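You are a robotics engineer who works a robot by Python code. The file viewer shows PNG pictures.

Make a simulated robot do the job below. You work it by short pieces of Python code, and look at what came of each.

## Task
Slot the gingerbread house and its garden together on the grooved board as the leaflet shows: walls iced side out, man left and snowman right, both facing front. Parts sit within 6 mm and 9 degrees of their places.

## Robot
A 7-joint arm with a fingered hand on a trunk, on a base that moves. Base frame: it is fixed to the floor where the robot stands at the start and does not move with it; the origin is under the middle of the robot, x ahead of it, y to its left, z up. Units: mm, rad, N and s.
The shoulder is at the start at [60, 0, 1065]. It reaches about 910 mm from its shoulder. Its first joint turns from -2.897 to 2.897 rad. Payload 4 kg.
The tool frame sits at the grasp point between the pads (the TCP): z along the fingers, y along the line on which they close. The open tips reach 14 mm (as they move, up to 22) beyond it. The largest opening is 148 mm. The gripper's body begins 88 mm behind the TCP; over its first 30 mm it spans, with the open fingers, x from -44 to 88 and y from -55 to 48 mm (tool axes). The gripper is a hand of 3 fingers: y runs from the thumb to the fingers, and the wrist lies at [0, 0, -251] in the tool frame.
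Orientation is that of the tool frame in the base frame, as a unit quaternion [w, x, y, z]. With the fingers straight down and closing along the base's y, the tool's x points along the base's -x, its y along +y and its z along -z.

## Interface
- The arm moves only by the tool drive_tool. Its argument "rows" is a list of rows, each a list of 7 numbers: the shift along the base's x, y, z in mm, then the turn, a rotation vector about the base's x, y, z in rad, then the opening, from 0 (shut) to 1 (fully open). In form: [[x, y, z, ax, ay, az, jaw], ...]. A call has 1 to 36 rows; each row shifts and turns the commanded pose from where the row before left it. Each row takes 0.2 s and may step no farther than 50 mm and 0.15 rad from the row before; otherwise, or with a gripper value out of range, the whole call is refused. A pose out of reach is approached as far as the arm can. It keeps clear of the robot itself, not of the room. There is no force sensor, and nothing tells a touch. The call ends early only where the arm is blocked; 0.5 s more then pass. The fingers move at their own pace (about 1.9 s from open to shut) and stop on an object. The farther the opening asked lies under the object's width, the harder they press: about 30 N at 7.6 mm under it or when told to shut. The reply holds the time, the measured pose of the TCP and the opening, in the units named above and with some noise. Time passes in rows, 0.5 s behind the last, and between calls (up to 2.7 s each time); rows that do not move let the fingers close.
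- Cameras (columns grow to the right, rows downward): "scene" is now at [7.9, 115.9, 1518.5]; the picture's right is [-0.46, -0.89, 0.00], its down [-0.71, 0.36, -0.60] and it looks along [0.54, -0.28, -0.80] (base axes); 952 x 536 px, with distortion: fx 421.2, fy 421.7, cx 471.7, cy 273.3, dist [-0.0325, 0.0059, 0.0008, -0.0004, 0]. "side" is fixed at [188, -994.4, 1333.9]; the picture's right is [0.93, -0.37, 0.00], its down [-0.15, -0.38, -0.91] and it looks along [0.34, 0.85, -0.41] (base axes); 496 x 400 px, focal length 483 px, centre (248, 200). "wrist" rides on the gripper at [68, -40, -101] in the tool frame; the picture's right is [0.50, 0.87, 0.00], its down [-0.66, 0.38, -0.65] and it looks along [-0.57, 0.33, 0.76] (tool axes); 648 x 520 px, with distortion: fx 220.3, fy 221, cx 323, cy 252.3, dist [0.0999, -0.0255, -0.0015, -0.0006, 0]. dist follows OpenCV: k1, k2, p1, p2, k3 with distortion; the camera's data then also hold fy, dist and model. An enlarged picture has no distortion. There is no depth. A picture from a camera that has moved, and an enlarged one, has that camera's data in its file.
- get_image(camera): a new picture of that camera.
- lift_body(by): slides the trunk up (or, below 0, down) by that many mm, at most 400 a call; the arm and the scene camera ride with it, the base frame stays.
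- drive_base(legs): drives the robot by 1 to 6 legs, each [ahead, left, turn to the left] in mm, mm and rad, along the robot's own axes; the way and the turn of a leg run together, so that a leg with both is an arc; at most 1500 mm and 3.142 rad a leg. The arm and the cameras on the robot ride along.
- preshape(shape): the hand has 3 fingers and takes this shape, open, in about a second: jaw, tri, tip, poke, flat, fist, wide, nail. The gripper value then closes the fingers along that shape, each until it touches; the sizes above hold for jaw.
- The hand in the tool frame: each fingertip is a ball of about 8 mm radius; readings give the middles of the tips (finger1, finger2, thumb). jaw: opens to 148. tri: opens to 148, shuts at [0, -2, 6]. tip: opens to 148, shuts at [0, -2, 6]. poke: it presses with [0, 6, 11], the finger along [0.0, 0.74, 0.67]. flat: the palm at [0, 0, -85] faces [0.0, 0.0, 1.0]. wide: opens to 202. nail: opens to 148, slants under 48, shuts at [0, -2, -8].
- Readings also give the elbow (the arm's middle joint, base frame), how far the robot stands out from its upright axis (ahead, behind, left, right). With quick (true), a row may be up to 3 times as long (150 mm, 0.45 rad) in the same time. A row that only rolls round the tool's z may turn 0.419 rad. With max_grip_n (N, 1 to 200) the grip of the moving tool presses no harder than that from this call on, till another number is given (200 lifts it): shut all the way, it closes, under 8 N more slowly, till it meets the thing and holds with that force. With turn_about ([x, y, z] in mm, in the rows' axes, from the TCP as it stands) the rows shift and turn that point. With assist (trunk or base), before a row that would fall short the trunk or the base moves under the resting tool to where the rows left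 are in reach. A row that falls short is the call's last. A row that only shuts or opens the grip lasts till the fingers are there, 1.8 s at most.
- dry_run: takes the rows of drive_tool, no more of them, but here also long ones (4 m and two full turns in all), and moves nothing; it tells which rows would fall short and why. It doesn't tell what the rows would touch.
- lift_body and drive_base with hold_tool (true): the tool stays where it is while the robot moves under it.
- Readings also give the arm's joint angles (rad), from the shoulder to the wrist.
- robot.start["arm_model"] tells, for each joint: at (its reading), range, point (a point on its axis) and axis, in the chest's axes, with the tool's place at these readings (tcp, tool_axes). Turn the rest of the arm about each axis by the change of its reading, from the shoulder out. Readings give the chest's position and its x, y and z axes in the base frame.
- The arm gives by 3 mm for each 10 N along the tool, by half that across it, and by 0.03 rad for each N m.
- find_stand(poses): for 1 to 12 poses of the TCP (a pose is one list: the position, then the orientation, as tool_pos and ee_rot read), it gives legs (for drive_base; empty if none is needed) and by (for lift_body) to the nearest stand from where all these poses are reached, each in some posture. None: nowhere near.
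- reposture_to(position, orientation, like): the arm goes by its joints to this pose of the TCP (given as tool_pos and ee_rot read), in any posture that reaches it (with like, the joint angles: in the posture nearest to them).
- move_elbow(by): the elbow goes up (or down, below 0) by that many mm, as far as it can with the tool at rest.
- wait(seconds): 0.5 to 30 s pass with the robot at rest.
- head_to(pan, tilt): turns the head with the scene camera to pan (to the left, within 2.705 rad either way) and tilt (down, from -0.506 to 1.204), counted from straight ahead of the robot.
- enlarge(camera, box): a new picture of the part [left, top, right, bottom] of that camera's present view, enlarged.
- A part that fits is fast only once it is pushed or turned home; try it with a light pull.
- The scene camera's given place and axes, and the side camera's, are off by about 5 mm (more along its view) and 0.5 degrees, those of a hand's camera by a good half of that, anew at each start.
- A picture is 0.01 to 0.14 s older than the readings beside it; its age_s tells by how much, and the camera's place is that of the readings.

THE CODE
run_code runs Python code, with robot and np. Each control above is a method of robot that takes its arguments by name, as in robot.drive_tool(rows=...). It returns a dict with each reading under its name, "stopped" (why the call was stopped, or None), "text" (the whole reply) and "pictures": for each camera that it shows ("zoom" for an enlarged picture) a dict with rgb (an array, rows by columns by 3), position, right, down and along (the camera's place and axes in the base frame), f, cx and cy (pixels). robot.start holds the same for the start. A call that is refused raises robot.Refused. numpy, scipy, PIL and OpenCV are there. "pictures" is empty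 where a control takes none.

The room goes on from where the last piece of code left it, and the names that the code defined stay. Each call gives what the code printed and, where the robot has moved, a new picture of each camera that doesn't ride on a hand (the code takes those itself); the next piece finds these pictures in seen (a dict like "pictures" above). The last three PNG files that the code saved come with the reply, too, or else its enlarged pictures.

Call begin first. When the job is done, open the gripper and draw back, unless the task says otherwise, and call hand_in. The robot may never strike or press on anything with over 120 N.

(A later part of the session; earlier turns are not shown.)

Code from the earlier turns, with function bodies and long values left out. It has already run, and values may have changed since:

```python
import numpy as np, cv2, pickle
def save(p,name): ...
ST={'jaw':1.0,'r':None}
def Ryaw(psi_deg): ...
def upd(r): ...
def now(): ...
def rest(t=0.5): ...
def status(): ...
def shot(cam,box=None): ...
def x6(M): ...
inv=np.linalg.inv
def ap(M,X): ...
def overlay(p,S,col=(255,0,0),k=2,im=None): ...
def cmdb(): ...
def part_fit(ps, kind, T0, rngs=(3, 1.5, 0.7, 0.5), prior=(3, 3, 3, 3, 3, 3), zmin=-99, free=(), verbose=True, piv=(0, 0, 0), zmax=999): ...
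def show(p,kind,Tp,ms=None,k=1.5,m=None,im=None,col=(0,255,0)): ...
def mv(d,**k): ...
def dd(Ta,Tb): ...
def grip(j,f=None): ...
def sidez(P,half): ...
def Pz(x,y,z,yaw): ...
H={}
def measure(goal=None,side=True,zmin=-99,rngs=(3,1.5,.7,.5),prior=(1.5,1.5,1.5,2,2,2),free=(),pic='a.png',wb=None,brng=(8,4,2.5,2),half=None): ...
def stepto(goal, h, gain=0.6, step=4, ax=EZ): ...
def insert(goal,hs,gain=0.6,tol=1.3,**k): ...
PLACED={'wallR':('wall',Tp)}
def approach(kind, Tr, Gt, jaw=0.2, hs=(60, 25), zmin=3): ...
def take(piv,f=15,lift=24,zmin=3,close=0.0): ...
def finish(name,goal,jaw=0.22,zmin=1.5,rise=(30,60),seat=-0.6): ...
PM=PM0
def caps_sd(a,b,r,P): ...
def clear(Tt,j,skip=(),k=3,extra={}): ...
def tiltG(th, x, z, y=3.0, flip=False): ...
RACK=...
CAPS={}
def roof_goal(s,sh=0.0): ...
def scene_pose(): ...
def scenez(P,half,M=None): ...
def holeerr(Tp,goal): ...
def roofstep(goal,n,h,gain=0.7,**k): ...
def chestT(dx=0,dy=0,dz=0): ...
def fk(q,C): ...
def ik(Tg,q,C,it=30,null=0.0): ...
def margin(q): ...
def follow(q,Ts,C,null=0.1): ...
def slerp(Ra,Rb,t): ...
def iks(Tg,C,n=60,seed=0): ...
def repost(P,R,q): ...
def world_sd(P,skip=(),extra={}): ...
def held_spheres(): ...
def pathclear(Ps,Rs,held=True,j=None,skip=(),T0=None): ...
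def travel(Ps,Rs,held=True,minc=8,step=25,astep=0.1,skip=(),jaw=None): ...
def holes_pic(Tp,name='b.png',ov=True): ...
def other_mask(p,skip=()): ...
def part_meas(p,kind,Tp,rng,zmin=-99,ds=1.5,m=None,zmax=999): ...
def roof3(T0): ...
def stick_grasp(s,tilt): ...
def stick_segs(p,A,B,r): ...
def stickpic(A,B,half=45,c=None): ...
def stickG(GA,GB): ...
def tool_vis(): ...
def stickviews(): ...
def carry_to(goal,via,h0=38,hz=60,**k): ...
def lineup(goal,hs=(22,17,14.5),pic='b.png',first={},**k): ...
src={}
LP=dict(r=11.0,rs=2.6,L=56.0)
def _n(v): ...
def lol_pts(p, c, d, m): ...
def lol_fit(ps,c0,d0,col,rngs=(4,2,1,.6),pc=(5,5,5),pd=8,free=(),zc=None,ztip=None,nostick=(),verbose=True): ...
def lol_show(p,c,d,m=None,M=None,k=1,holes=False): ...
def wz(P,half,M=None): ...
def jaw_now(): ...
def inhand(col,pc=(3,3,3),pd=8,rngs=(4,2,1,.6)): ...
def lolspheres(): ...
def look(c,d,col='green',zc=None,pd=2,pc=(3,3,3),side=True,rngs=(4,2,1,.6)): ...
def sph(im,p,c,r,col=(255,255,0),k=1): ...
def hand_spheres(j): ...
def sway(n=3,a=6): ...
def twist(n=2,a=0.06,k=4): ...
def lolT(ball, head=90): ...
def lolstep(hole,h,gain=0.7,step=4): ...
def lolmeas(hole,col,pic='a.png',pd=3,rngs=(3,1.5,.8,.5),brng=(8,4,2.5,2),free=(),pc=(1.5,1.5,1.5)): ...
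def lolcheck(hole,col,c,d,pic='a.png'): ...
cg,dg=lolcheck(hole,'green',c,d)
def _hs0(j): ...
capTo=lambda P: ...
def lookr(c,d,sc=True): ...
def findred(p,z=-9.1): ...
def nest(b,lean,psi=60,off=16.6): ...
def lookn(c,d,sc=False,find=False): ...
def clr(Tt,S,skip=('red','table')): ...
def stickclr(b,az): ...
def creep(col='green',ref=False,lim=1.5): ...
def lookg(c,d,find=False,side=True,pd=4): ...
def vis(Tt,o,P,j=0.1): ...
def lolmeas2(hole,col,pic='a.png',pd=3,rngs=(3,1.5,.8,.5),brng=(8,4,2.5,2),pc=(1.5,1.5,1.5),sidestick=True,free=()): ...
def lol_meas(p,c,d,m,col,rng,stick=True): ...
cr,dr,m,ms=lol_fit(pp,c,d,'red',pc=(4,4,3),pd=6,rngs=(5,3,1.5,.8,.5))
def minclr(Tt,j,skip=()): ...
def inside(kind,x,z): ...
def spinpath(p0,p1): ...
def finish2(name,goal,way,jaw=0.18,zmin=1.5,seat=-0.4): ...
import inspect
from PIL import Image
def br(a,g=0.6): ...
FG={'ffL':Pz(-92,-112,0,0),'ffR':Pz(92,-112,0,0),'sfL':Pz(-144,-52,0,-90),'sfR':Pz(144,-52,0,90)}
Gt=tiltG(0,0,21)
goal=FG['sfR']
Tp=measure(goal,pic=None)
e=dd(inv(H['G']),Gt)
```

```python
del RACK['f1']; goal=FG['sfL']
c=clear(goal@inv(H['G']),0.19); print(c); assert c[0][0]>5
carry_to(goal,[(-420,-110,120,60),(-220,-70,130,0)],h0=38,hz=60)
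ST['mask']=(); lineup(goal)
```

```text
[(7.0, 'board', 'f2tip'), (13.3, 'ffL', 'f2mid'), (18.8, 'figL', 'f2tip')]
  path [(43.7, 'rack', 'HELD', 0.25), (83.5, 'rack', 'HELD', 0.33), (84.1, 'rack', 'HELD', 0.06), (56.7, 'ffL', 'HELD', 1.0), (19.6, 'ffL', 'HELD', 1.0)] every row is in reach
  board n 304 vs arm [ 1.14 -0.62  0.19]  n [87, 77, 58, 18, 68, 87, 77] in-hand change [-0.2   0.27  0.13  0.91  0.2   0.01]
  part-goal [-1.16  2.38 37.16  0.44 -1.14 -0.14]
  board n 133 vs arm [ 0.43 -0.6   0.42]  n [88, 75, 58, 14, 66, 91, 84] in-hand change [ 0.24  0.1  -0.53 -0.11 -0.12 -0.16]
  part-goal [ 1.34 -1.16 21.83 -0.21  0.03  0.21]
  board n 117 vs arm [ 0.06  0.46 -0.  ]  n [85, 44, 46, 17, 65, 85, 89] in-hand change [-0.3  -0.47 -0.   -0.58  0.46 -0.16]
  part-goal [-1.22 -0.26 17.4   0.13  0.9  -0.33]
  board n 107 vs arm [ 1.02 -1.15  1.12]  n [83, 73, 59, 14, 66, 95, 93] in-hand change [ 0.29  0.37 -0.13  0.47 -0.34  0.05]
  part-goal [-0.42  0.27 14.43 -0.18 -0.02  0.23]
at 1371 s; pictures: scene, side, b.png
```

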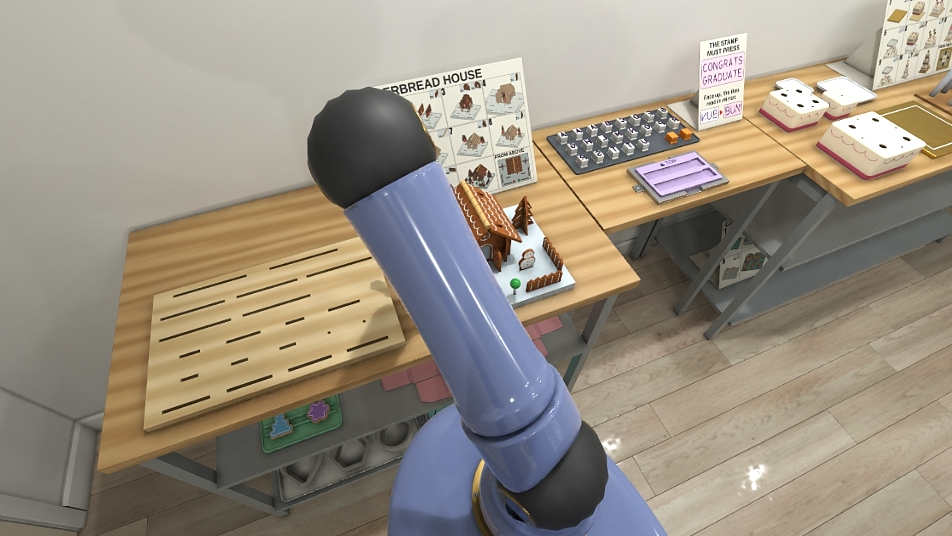

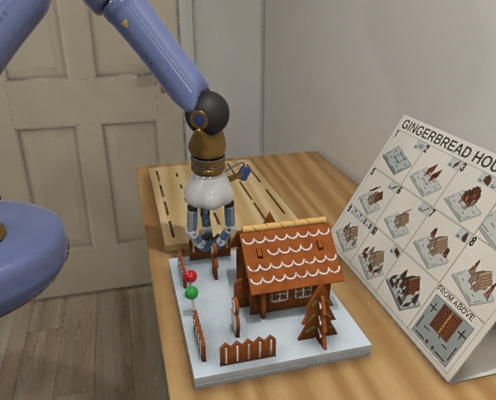

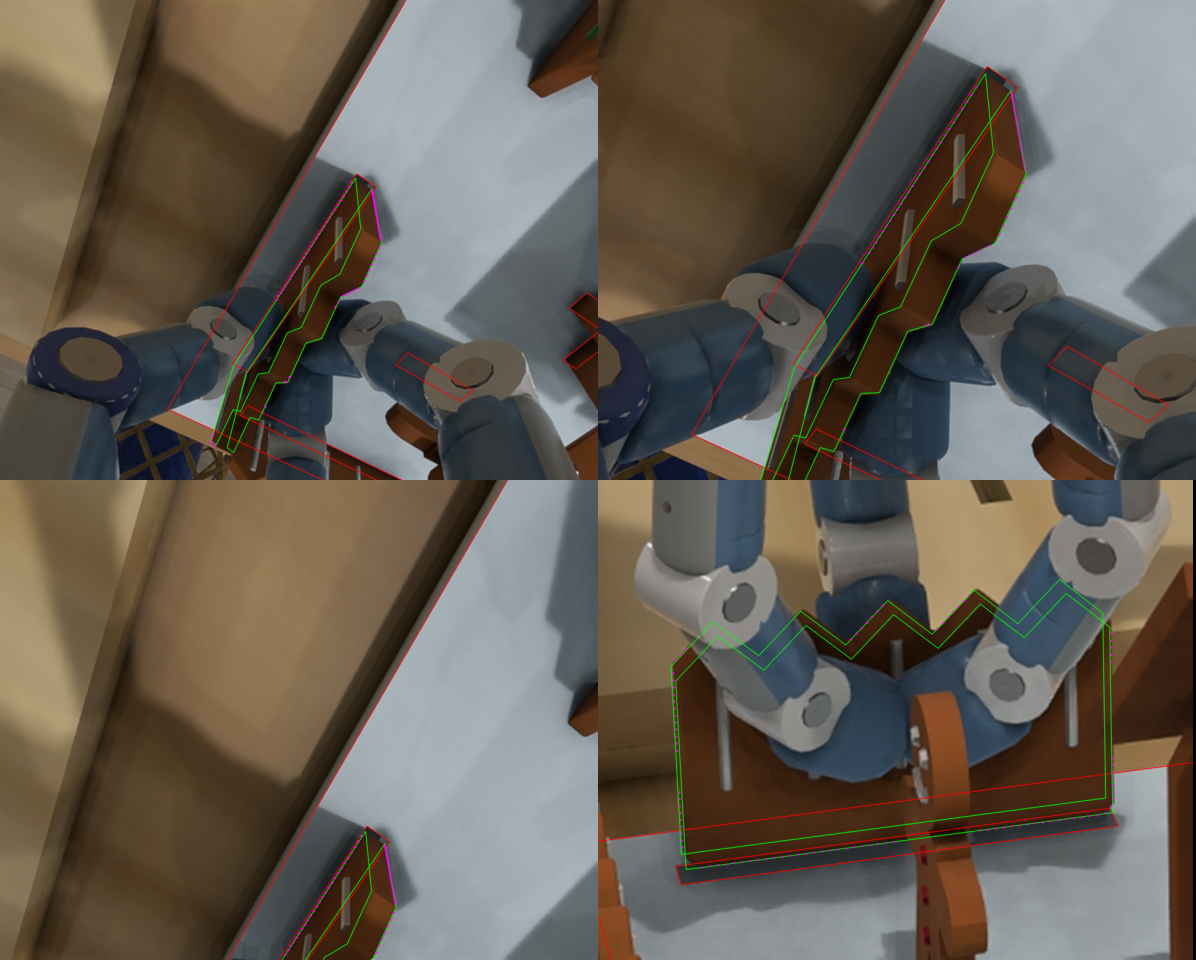

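```python
ok=insert(goal,(10,6,1.5),gain=0.5)
print(ok)
if ok: finish('sfL',goal,jaw=0.19,rise=(36,50),seat=-0.2)
```

```text
board n 118 vs arm [ 0.31 -0.23  0.52]  n [55, 43, 31, 2, 42, 57, 52] in-hand change [-0.3  -0.28  0.46 -0.23  0.33 -0.01]
  part-goal [-0.87  0.4  11.18  0.58  0.07 -0.2 ]
  board n 125 vs arm [0.27 0.21 0.4 ]  n [70, 61, 28, 5, 45, 61, 59] in-hand change [ 0.14  0.08  0.05 -0.12 -0.29  0.26]
  part-goal [ 0.15 -0.13  5.69  0.21  0.2   0.06]
  board n 127 vs arm [ 0.57 -0.33  0.62]  n [76, 69, 25, 5, 47, 72, 52] in-hand change [-0.02  0.    0.05  0.03  0.05  0.  ]
  part-goal [ 0.1   0.16  1.47 -0.38 -0.15  0.09]
True
  board n 131 vs arm [ 0.1  -1.11  0.51]  n [75, 70, 23, 5, 46, 71, 45] in-hand change [-0.13  0.08  0.34  0.24  0.36 -0.22]
  part-goal [-0.23 -0.25  0.85  0.22  0.07 -0.16]
  board n 135 vs arm [-0.   -0.69  0.95]  n [83, 74, 23, 4, 49, 80, 52] in-hand change [ 0.04  0.37  1.1  -0.2  -0.14 -0.01]
  part-goal [-0.09 -0.26  0.8   0.07  0.26 -0.16]
  FINAL fence [-0.5  -0.18  0.91  0.76  1.04 -0.02] n [91, 92, 66, 40, 60, 93, 70]
at 1381 s; pictures: scene, side, a.png, c.png
```

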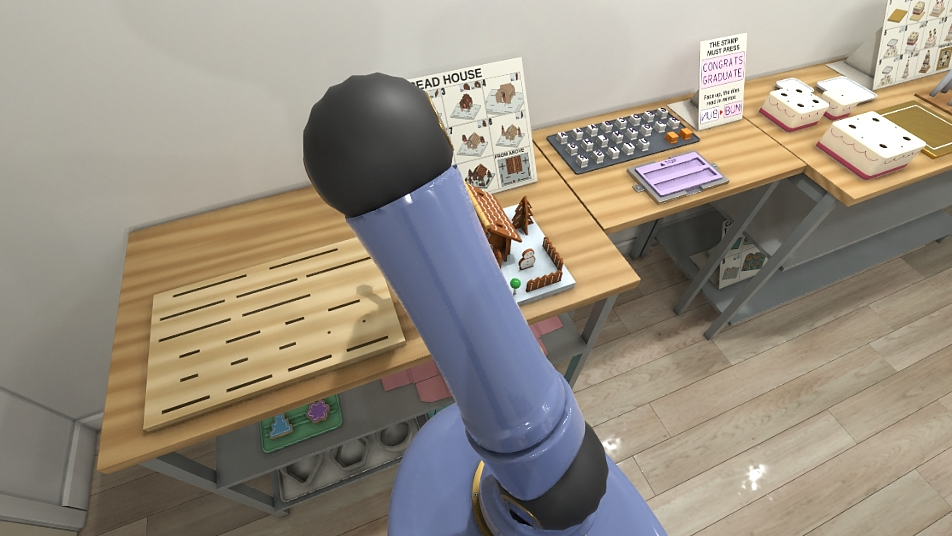

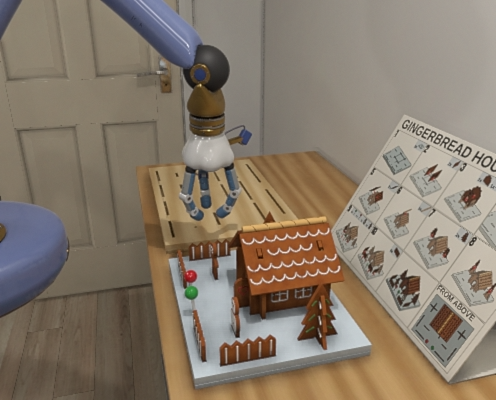

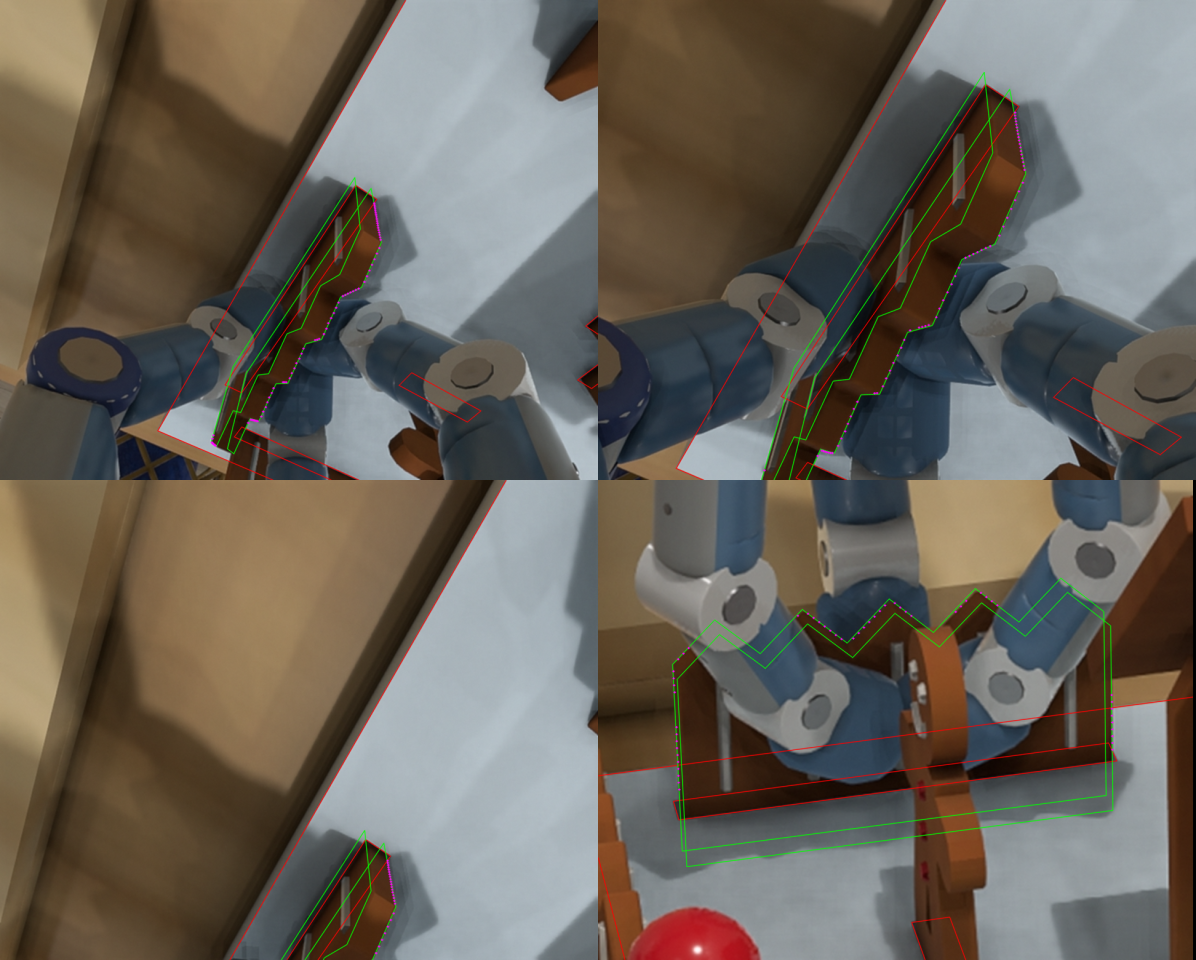

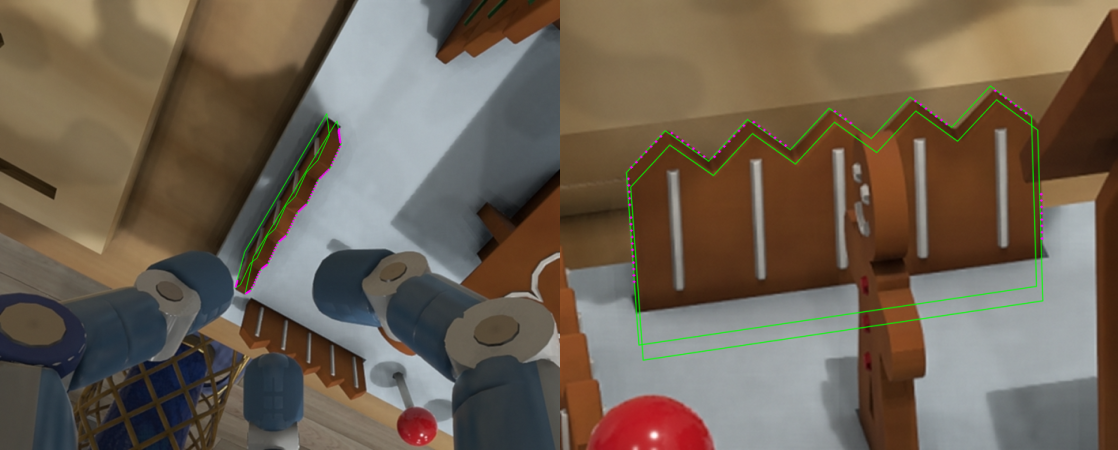

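```python
ST['cmd']=now(); C0=cmdb()
travel([C0[:3,3]+[-60,0,40],np.array([-520,-110,160.])],[C0[:3,:3],Ryaw(70)],held=False,jaw=0.2)
p1=scenez([0,-10,40],210); p2=sidez([0,-10,40],190)
p3=shot('scene',[345,55,545,225])
for p,n in ((p1,'a.png'),(p2,'b.png'),(p3,'c.png')):
    im=Image.fromarray(p['rgb']); k=1500/im.width if n!='b.png' else 2.4; im.resize((int(im.width*k),int(im.height*k)),Image.LANCZOS).save(n)
print({k:(v[0],np.round(x6(v[1]),1).tolist()) for k,v in PLACED.items()})
```

```text
path [(61.7, 'figL', 'f2tip', 0.17), (110.3, 'sfL', 'f2tip', 0.04)] every row is in reach
{'roofL': ('roof', [-67.9, 45.5, 64.7, -37.5, 37.5, -84.2]), 'treeL': ('treeA', [-121.5, 60.5, 0.2, 0.1, -0.1, -0.2]), 'treeLB': ('treeB', [-121.4, 59.2, 0.8, -0.2, 0.1, 90.1]), 'wallR': ('wall', [45.2, 44.7, 0.2, -0.2, -0.0, 89.9]), 'wallL': ('wall', [-45.3, 45.6, 0.3, 0.2, 0.4, -90.1]), 'gB': ('gable', [0.3, 94.7, 0.2, 0.1, 0.0, 179.9]), 'gF': ('gable', [-0.2, -4.7, 0.5, 0.1, 0.1, 0.2]), 'door': ('door', [21.6, -28.5, 0.3, -0.0, 0.0, 89.7]), 'roofR': ('roof', [67.9, 45.5, 64.8, -37.5, -37.5, 84.2]), 'treeR': ('treeA', [122.8, 59.8, 1.0, 0.1, -0.3, -0.5]), 'treeRB': ('treeB', [123.1, 60.5, 0.4, -0.0, 0.0, 88.8]), 'figL': ('man', [-80.7, -55.1, 1.3, 0.2, 1.3, -0.9]), 'figR': ('snow', [79.5, -54.7, 1.2, 0.0, 0.5, -0.2]), 'ffR': ('fence', [92.0, -112.0, 0.8, 0.0, 0.0, 0.0]), 'ffL': ('fence', [-92.0, -112.0, 0.8, 0.0, 0.0, 0.0]), 'sfR': ('fence', [144.0, -52.0, 0.6, -0.8, -0.5, 90.0]), 'sfL': ('fence', [-144.5, -52.2, 0.9, -0.2, 1.4, -90.0])}
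at 1385 s; pictures: scene, side, a.png, b.png, c.png
```

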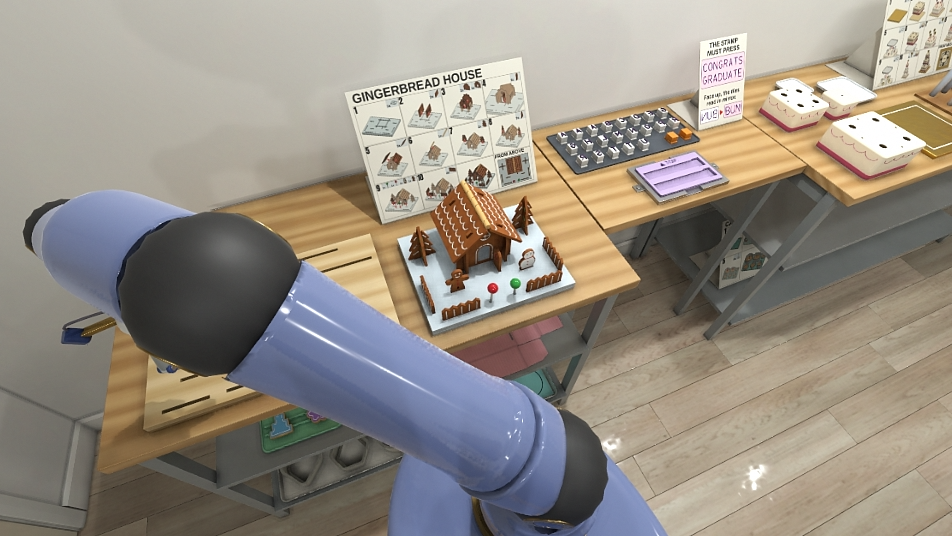

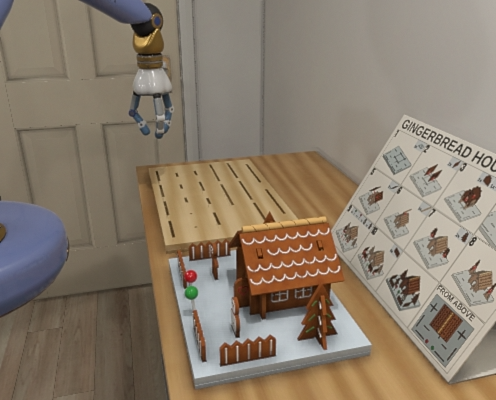

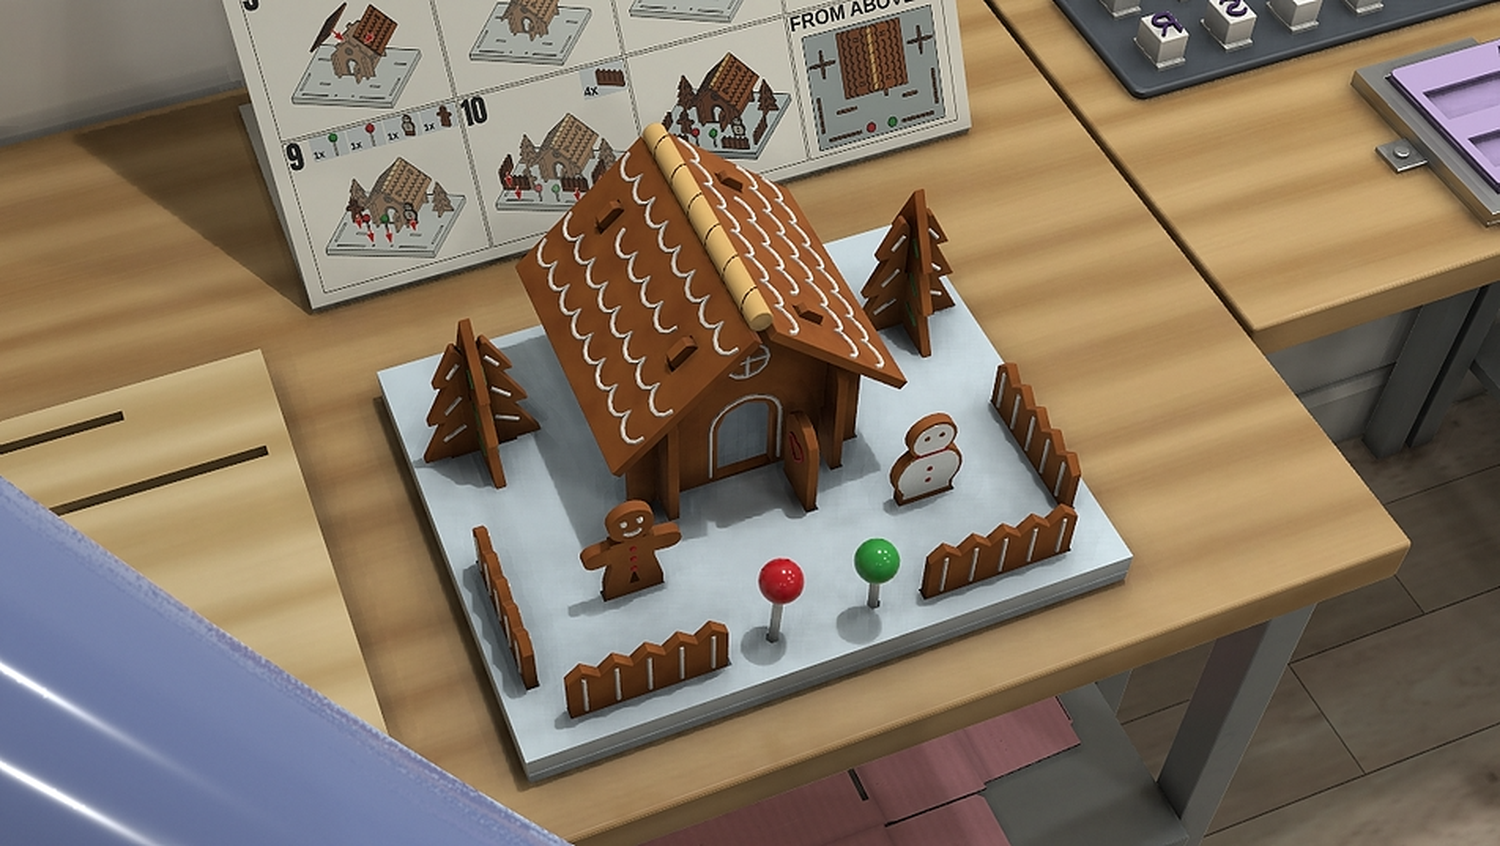

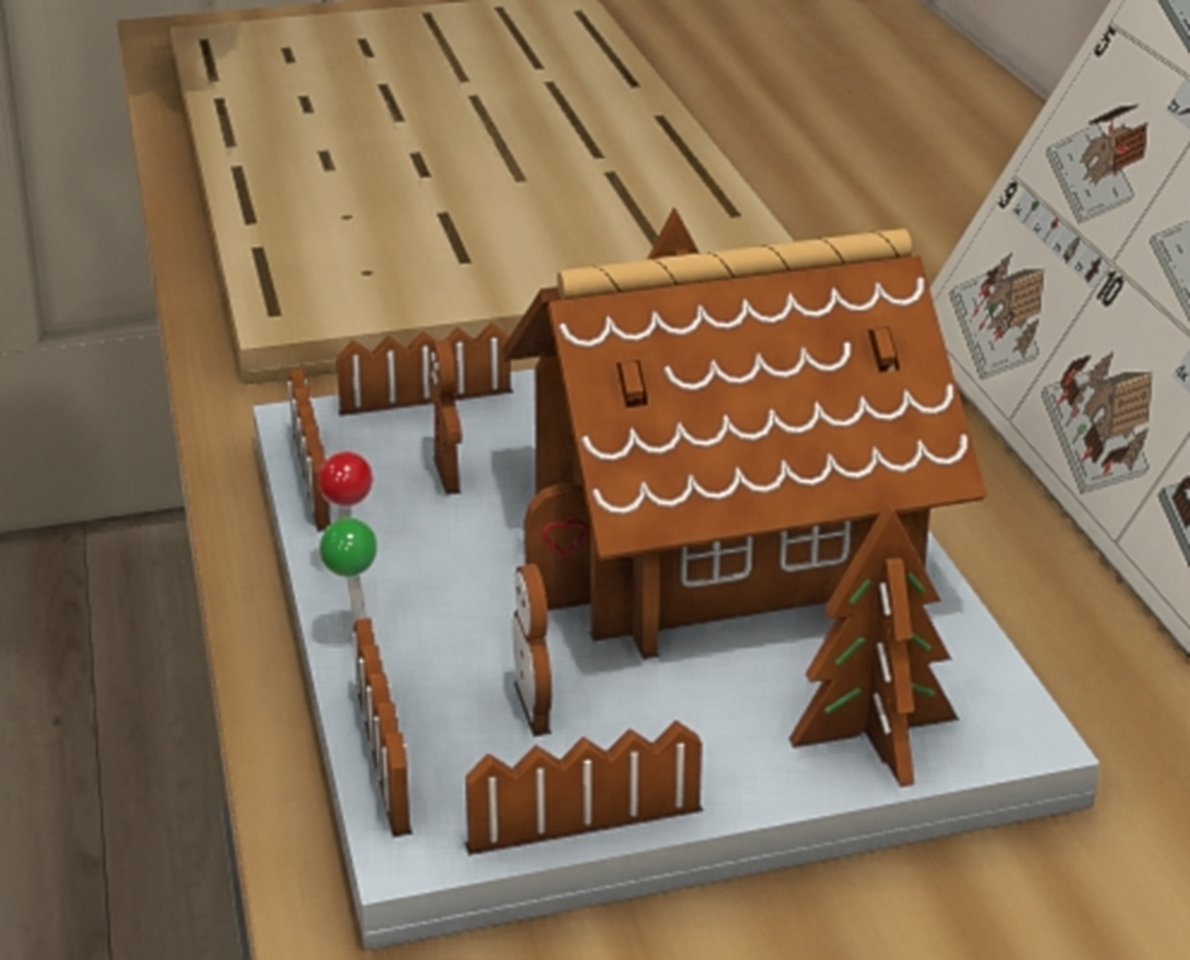

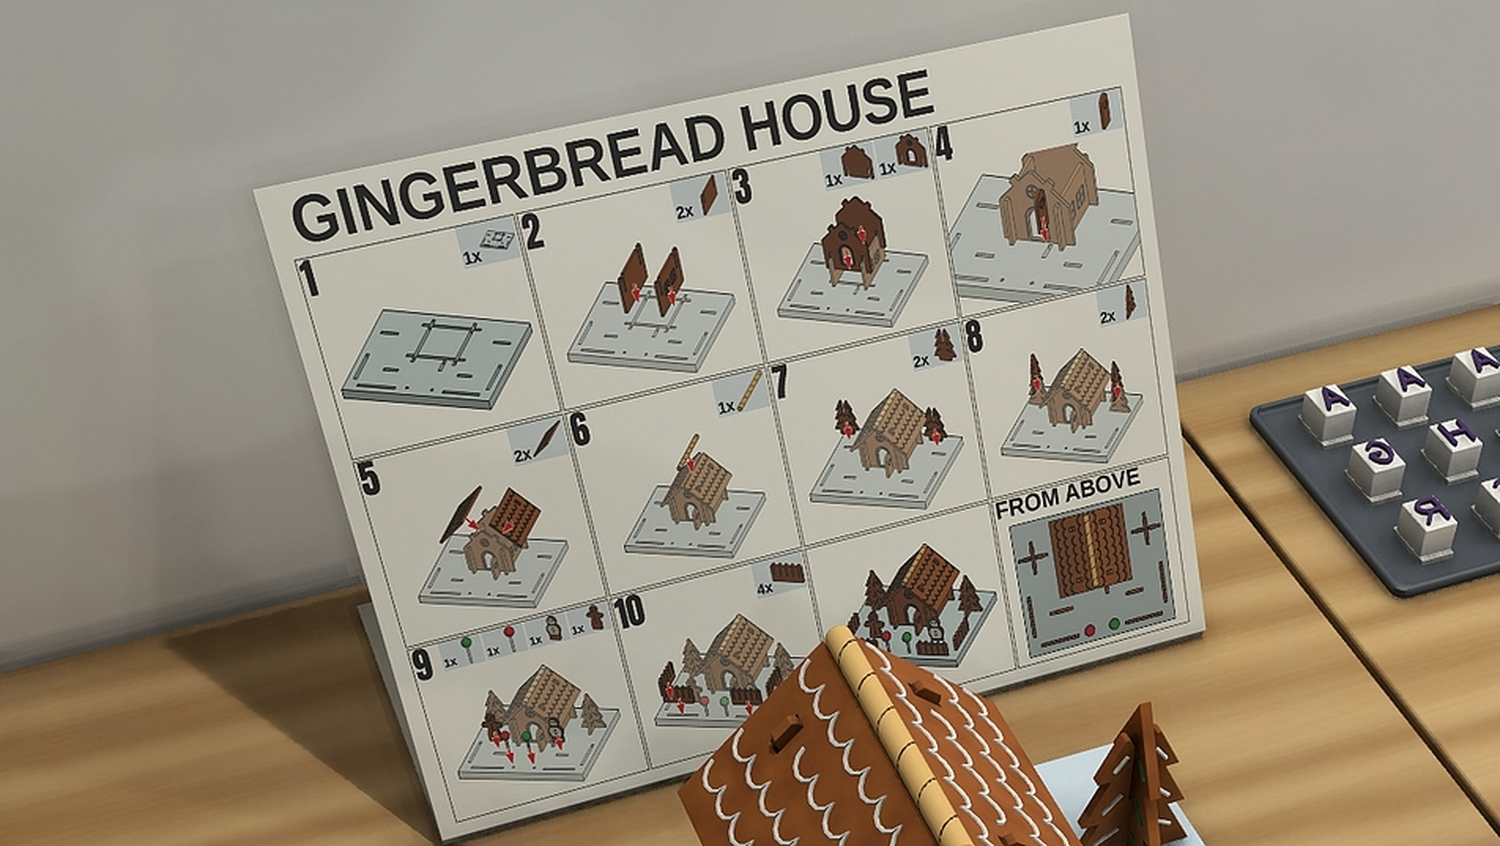

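```python
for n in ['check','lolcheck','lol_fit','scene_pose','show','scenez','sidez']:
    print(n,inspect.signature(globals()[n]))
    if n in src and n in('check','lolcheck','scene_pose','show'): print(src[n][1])
print(LP if np.size(LP)<20 else '', CAPS['ridge'], CAPS['greenUp'], CAPS['redUp'])
print({k:v for k,v in PM.items()})
```

```text
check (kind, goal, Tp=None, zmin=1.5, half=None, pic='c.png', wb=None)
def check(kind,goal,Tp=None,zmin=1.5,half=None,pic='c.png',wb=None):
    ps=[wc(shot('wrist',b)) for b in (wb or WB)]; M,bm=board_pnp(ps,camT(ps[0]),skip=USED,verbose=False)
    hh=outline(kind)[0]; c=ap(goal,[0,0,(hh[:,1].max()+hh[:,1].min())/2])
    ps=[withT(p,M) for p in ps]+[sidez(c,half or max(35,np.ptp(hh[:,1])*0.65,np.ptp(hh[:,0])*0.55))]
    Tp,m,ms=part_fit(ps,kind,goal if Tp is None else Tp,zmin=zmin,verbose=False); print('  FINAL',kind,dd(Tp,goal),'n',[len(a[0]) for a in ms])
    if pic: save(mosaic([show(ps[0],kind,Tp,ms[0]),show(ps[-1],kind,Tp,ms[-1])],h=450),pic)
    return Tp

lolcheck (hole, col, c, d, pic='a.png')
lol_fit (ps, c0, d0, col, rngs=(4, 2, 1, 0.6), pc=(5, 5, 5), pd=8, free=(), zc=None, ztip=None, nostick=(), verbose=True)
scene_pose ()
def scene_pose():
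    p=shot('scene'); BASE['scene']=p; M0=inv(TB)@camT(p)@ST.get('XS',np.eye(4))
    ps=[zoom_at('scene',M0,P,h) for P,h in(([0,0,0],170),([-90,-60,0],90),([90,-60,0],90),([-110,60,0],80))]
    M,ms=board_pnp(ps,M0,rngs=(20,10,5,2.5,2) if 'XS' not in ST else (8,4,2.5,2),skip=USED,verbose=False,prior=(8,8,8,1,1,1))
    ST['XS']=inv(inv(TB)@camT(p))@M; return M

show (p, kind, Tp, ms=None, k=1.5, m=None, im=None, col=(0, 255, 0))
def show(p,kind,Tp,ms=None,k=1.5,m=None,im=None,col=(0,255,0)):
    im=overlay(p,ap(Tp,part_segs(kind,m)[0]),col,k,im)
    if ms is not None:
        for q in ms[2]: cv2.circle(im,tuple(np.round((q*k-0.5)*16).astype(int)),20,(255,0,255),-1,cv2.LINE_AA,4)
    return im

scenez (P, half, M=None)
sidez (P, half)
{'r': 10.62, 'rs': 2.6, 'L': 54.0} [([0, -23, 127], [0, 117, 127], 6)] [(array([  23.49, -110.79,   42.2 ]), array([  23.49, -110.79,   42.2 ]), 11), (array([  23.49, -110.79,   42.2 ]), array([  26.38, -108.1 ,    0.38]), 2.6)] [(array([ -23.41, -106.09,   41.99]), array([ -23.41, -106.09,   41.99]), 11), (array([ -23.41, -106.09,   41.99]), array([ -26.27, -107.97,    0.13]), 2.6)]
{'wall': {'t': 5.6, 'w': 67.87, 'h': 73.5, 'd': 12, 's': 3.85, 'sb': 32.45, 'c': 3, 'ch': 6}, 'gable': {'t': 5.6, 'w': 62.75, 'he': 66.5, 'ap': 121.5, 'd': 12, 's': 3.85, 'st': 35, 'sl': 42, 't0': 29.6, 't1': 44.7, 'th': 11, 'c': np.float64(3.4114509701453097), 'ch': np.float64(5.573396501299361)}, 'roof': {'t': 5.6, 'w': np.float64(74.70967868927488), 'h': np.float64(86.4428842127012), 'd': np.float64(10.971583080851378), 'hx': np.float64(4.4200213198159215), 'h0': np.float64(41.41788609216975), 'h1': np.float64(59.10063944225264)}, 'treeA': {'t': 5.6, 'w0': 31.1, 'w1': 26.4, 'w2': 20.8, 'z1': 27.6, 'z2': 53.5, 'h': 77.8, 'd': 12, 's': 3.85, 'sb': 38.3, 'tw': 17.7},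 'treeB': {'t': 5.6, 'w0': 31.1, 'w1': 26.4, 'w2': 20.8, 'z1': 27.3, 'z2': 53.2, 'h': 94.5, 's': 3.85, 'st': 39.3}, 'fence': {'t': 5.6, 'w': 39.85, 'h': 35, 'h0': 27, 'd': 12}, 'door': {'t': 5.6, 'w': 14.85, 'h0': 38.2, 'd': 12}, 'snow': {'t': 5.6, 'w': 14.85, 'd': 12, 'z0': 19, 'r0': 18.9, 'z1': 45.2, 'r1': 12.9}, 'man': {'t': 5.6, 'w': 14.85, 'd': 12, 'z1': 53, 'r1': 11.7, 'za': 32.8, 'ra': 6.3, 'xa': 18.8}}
at 1385 s; pictures: none, as the robot has not moved
```

```python
Ms=scene_pose()
NOM={'wallR':('wall',Pz(45,45,0,90)),'wallL':('wall',Pz(-45,45,0,-90)),'gB':('gable',Pz(0,95,0,180)),'gF':('gable',Pz(0,-5,0,0)),'door':('door',Pz(22,-29,0,90)),
 'roofL':PLACED['roofL'],'roofR':PLACED['roofR'],'treeL':('treeA',Pz(-122,60,0,0)),'treeR':('treeA',Pz(122,60,0,0)),'treeLB':('treeB',Pz(-122,60,0,90)),'treeRB':('treeB',Pz(122,60,0,90)),
 'figL':('man',Pz(-80,-55,0,0)),'figR':('snow',Pz(80,-55,0,0)),**{k:('fence',v) for k,v in FG.items()}}
for n in ['ffL','ffR','sfL','sfR','figL','figR']:
    kind,g=NOM[n]; c=ap(g,[0,0,22])
    ps=[scenez(c,55,Ms),sidez(c,45)]
    Tp,m,ms=part_fit(ps,kind,g,zmin=1.5,verbose=False,prior=(3,3,3,3,3,3)); print(n,dd(Tp,g),[len(a[0]) for a in ms])
ang=np.linspace(0,2*np.pi,33)
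def extra(p,im,k):
    S=[]
    for sx in (-1,1):
        c=np.array([26*sx,-108,42.3]); a=c-np.array(p['position']) if False else None
        S.append([[26*sx,-108,0],c])
    S.append([[0,-23,127],[0,117,127]])
    return overlay(p,np.array(S,float),(0,255,255),k,im)
for p,nm,k in ((scenez([0,-10,45],150,Ms),'a.png',1.8),(sidez([0,-10,45],175),'b.png',2.6)):
    im=None
    for n,(kind,g) in NOM.items():
        if n in('gB',): continue
        im=show(p,kind,g,k=k,im=im)
    save(extra(p,im,k),nm)
```

```text
ffL [0. 0. 0. 0. 0. 0.] [0, 0]
ffR [0. 0. 0. 0. 0. 0.] [0, 0]
sfL [0. 0. 0. 0. 0. 0.] [0, 0]
sfR [0. 0. 0. 0. 0. 0.] [0, 0]
figL [0. 0. 0. 0. 0. 0.] [0, 0]
figR [0. 0. 0. 0. 0. 0.] [0, 0]
at 1385 s; pictures: a.png, b.png
```

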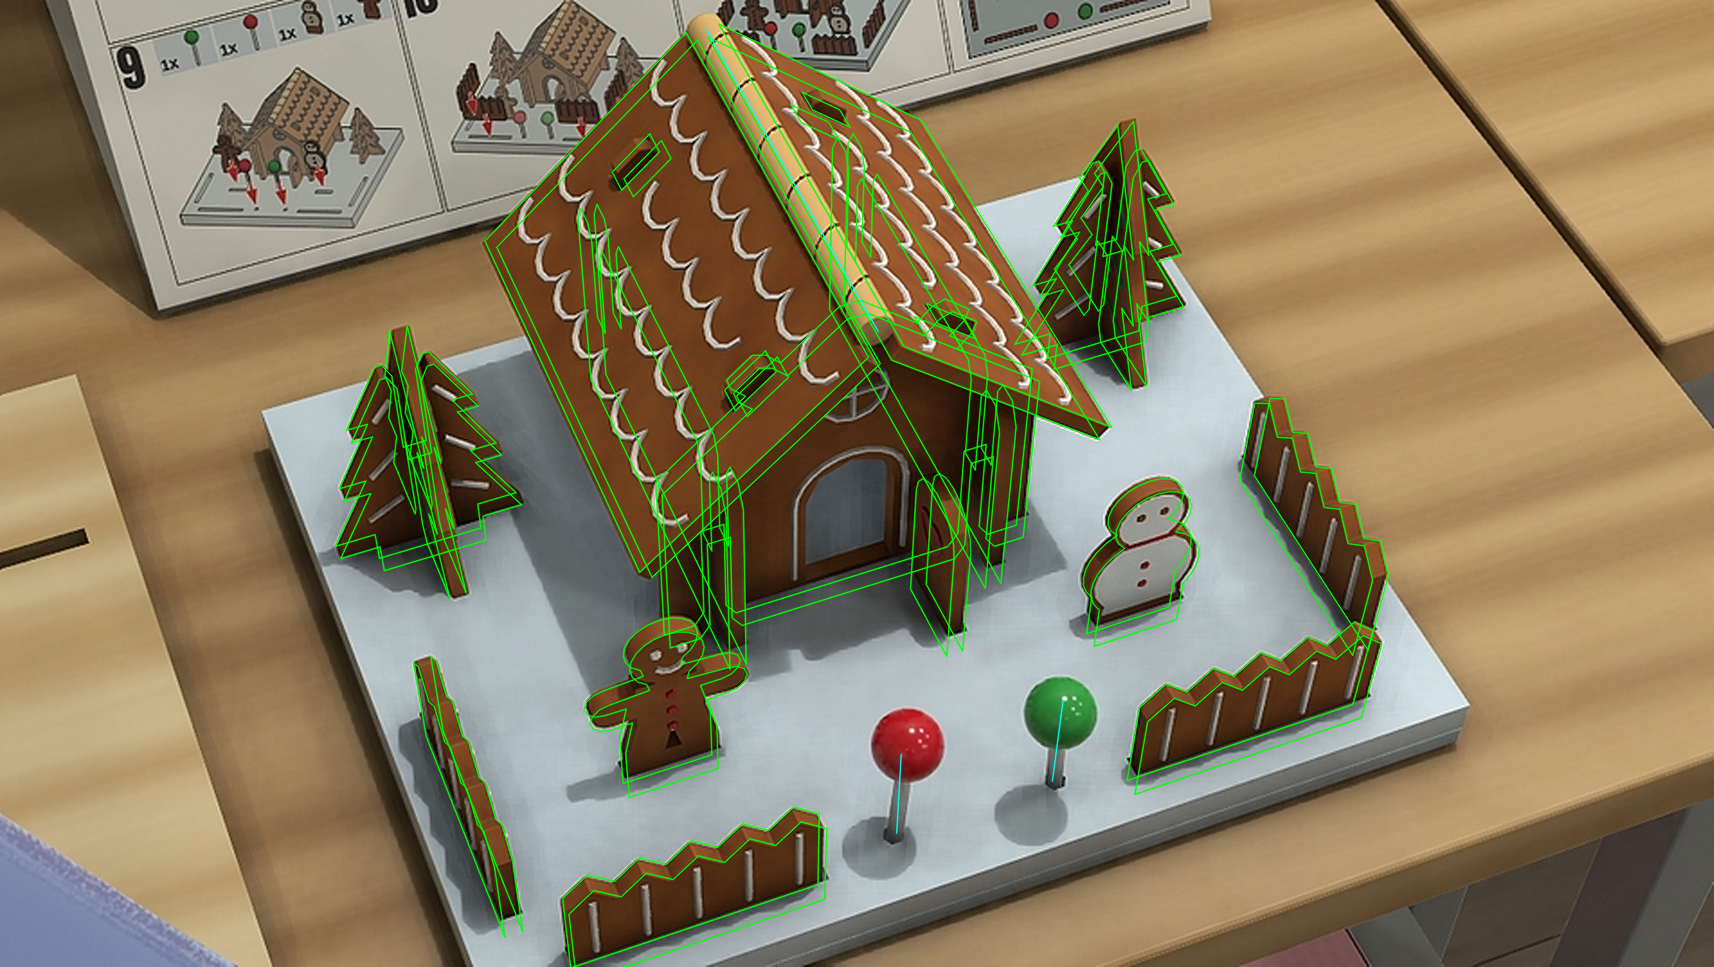

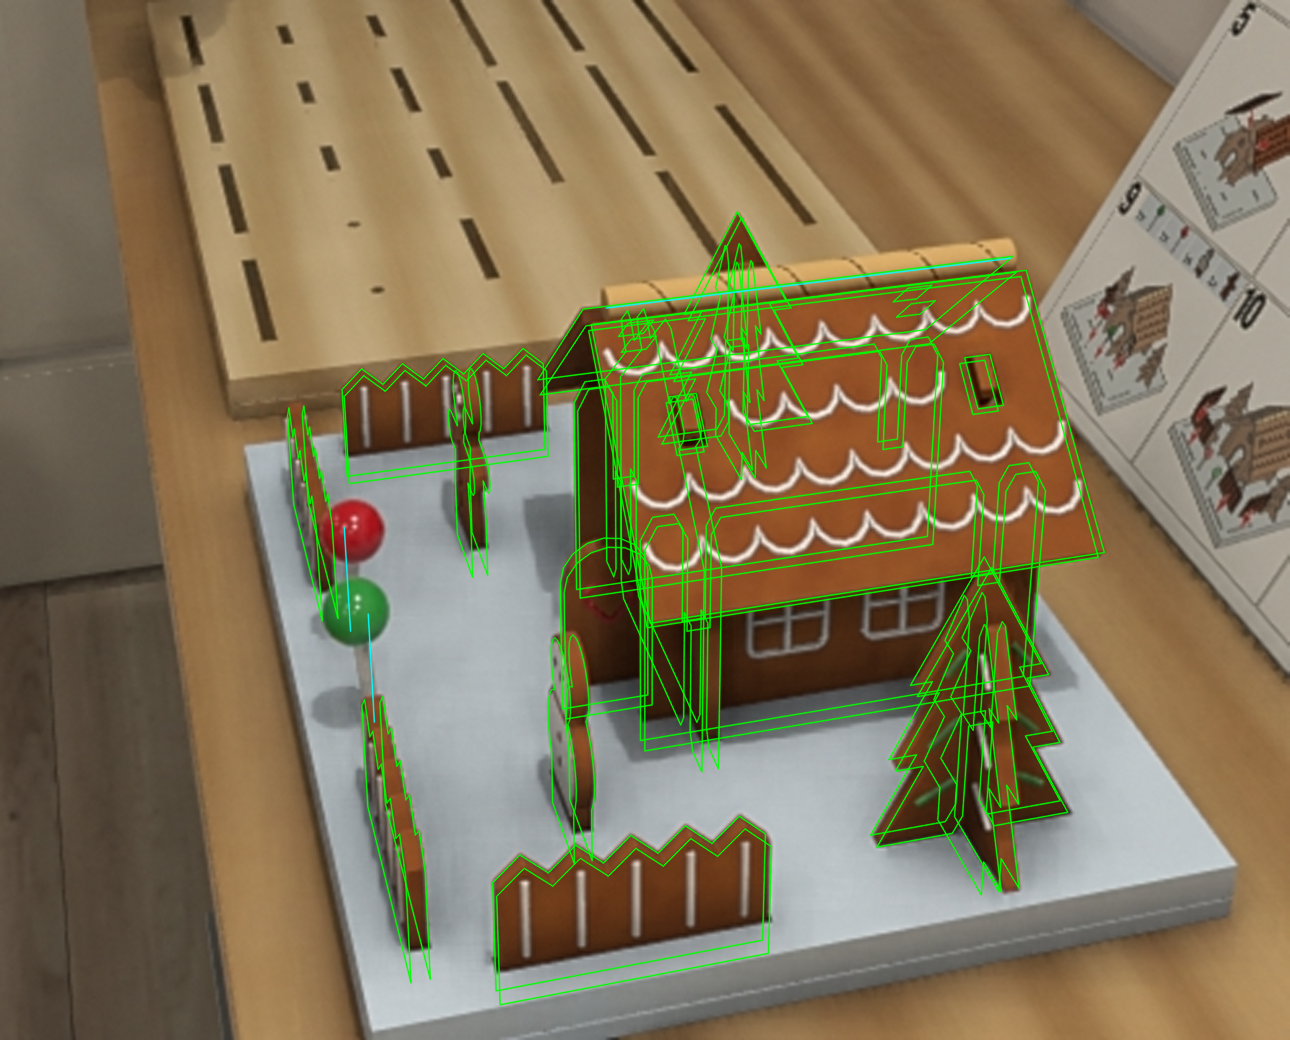

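```python
import glob,re
txt={f:open(f).read() for f in sorted(glob.glob('/workdir/runs/start0/lib*.py'))}
for f,t in txt.items():
    for nm in ('part_meas',):
        m=re.search(r'^def %s\(.*?(?=^def |\Z)'%nm,t,re.S|re.M)
        if m: print('#',f); print(m.group(0)[:2500])
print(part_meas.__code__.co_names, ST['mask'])
ST['mask']=None
for n in ['ffL','ffR','sfL','sfR','figL','figR']:
    kind,g=NOM[n]; c=ap(g,[0,0,22])
    ps=[scenez(c,55,Ms),sidez(c,45)]
    Tp,m,ms=part_fit(ps,kind,g,zmin=1.5,verbose=False,prior=(3,3,3,3,3,3)); print(n,dd(Tp,g),[len(a[0]) for a in ms])
```

```text
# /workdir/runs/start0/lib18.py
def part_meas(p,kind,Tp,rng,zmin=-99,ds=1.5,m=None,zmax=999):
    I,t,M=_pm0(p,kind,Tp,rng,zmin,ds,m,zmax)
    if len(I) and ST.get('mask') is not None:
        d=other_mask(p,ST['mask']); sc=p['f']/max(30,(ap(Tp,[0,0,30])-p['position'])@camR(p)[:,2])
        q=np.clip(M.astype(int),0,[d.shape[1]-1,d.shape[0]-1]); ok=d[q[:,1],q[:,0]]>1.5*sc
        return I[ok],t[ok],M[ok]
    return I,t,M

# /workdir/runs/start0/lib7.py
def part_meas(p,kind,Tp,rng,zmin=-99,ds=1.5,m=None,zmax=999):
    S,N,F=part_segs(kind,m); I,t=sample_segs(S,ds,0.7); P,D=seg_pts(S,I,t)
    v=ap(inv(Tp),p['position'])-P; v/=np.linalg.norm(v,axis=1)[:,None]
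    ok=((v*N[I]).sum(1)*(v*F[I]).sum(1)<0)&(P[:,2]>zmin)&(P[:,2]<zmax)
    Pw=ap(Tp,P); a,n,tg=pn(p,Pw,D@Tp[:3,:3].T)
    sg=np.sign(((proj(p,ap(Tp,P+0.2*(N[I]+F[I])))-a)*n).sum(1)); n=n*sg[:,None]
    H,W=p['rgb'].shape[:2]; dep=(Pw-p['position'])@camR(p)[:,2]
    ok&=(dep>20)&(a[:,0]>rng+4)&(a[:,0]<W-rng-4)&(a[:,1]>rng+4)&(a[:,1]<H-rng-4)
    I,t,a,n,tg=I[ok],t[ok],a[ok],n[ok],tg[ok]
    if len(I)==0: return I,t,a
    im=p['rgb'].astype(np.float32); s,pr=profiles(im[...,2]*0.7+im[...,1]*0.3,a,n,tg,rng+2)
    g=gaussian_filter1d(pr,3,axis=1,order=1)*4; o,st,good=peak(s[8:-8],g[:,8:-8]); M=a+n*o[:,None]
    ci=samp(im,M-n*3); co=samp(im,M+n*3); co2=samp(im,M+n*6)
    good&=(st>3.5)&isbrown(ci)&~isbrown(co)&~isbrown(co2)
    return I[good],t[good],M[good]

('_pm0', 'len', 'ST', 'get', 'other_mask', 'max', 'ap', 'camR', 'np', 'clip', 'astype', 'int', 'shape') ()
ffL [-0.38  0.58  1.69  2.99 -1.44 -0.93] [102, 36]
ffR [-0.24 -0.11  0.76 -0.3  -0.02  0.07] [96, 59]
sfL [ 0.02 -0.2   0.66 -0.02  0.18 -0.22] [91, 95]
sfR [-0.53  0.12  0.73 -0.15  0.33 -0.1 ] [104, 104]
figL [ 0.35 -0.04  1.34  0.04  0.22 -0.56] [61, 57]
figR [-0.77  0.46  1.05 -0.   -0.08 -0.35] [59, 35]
at 1385 s; pictures: 4446_zoom.png, 4447_zoom.png, 4448_zoom.png
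```

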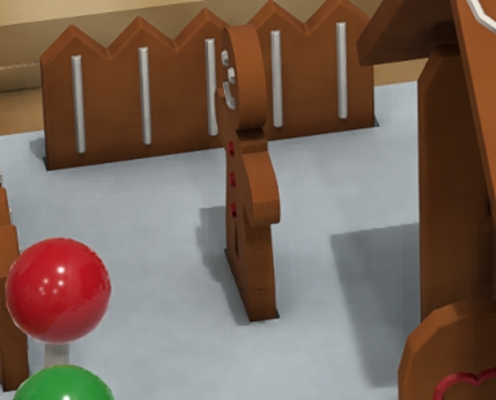

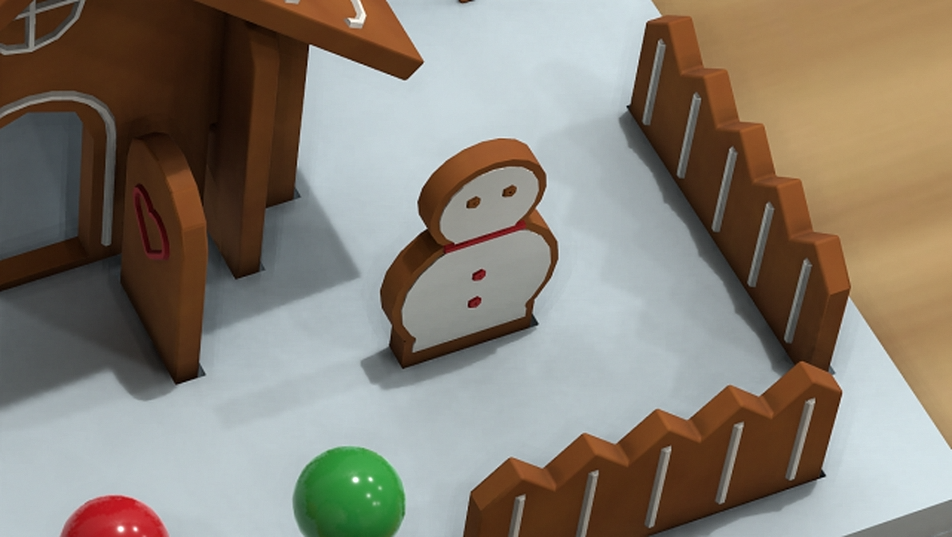

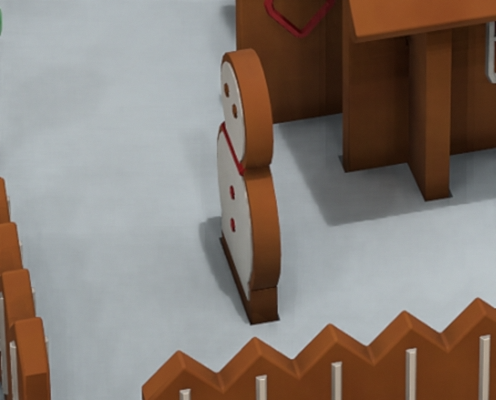

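```python
print(clear(cmdb(),1.0))
grip(1.0); upd(robot.wait(seconds=5)); status()
Ms=scene_pose()
for col,c0,d0,hole in (('green',cg,dg,(26,-108)),('red',cr,dr,(-26,-108))):
    c=np.array([hole[0],hole[1],26.]); ps=[scenez(c,45,Ms),sidez(c,45)]
    try:
        out=lol_fit(ps,np.array(c0),np.array(d0),col,nostick=(1,))
        cc=np.array(out[0]); v=cc-np.array([hole[0],hole[1],0]); print(col,'ball',cc.round(1),'off',np.linalg.norm(v[:2]).round(1),'lean',np.degrees(np.arctan2(np.linalg.norm(v[:2]),v[2])).round(1))
    except Exception as e: print(col,'fit failed',repr(e))
p=scenez([0,-10,45],190,Ms); im=Image.fromarray(p['rgb']); im.resize((1500,int(im.height*1500/im.width)),Image.LANCZOS).save('a.png')
```

```text
[(144.0, 'rack', 'f1tip'), (164.0, 'table', 'f1tip'), (303.8, 'sfL', 'f2tip')]
pos [410.1, 158.0, 1017.5] q [0.001, 0.853, 0.522, 0.003] w 147.9 tips [[71.1, 41.5, 6.1], [-70.9, 40.7, 6.1], [0.4, -82.3, 6.1]] 
  J [-0.963, 0.654, -0.375, 1.417, 0.251, 1.11, 1.002] elbow [149.7, -7.6, 1378.1] chest [-58.4, -184.0, 1132.7] base [-61.1, -182.9, -0.021] t 1391.9
  lol n [(51, 37), (60, 0)] med 0.09 c [  23.64 -111.48   42.09] d [0.061, 0.071, -0.996] tip [  26.92 -107.63  -11.67] sd [0.08 0.07 0.09 4.22 6.74] {}
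green ball [  23.6 -111.5   42.1] off 4.2 lean 5.7
  lol n [(0, 0), (43, 0)] med 0.08 c [ -21.89 -105.61   42.63] d [-0.068, -0.045, -0.997] tip [ -25.56 -108.02  -11.19] sd [3.19 0.44 2.05 8.   8.  ] {}
red ball [ -21.9 -105.6   42.6] off 4.8 lean 6.4
at 1392 s; pictures: scene, side, a.png
```

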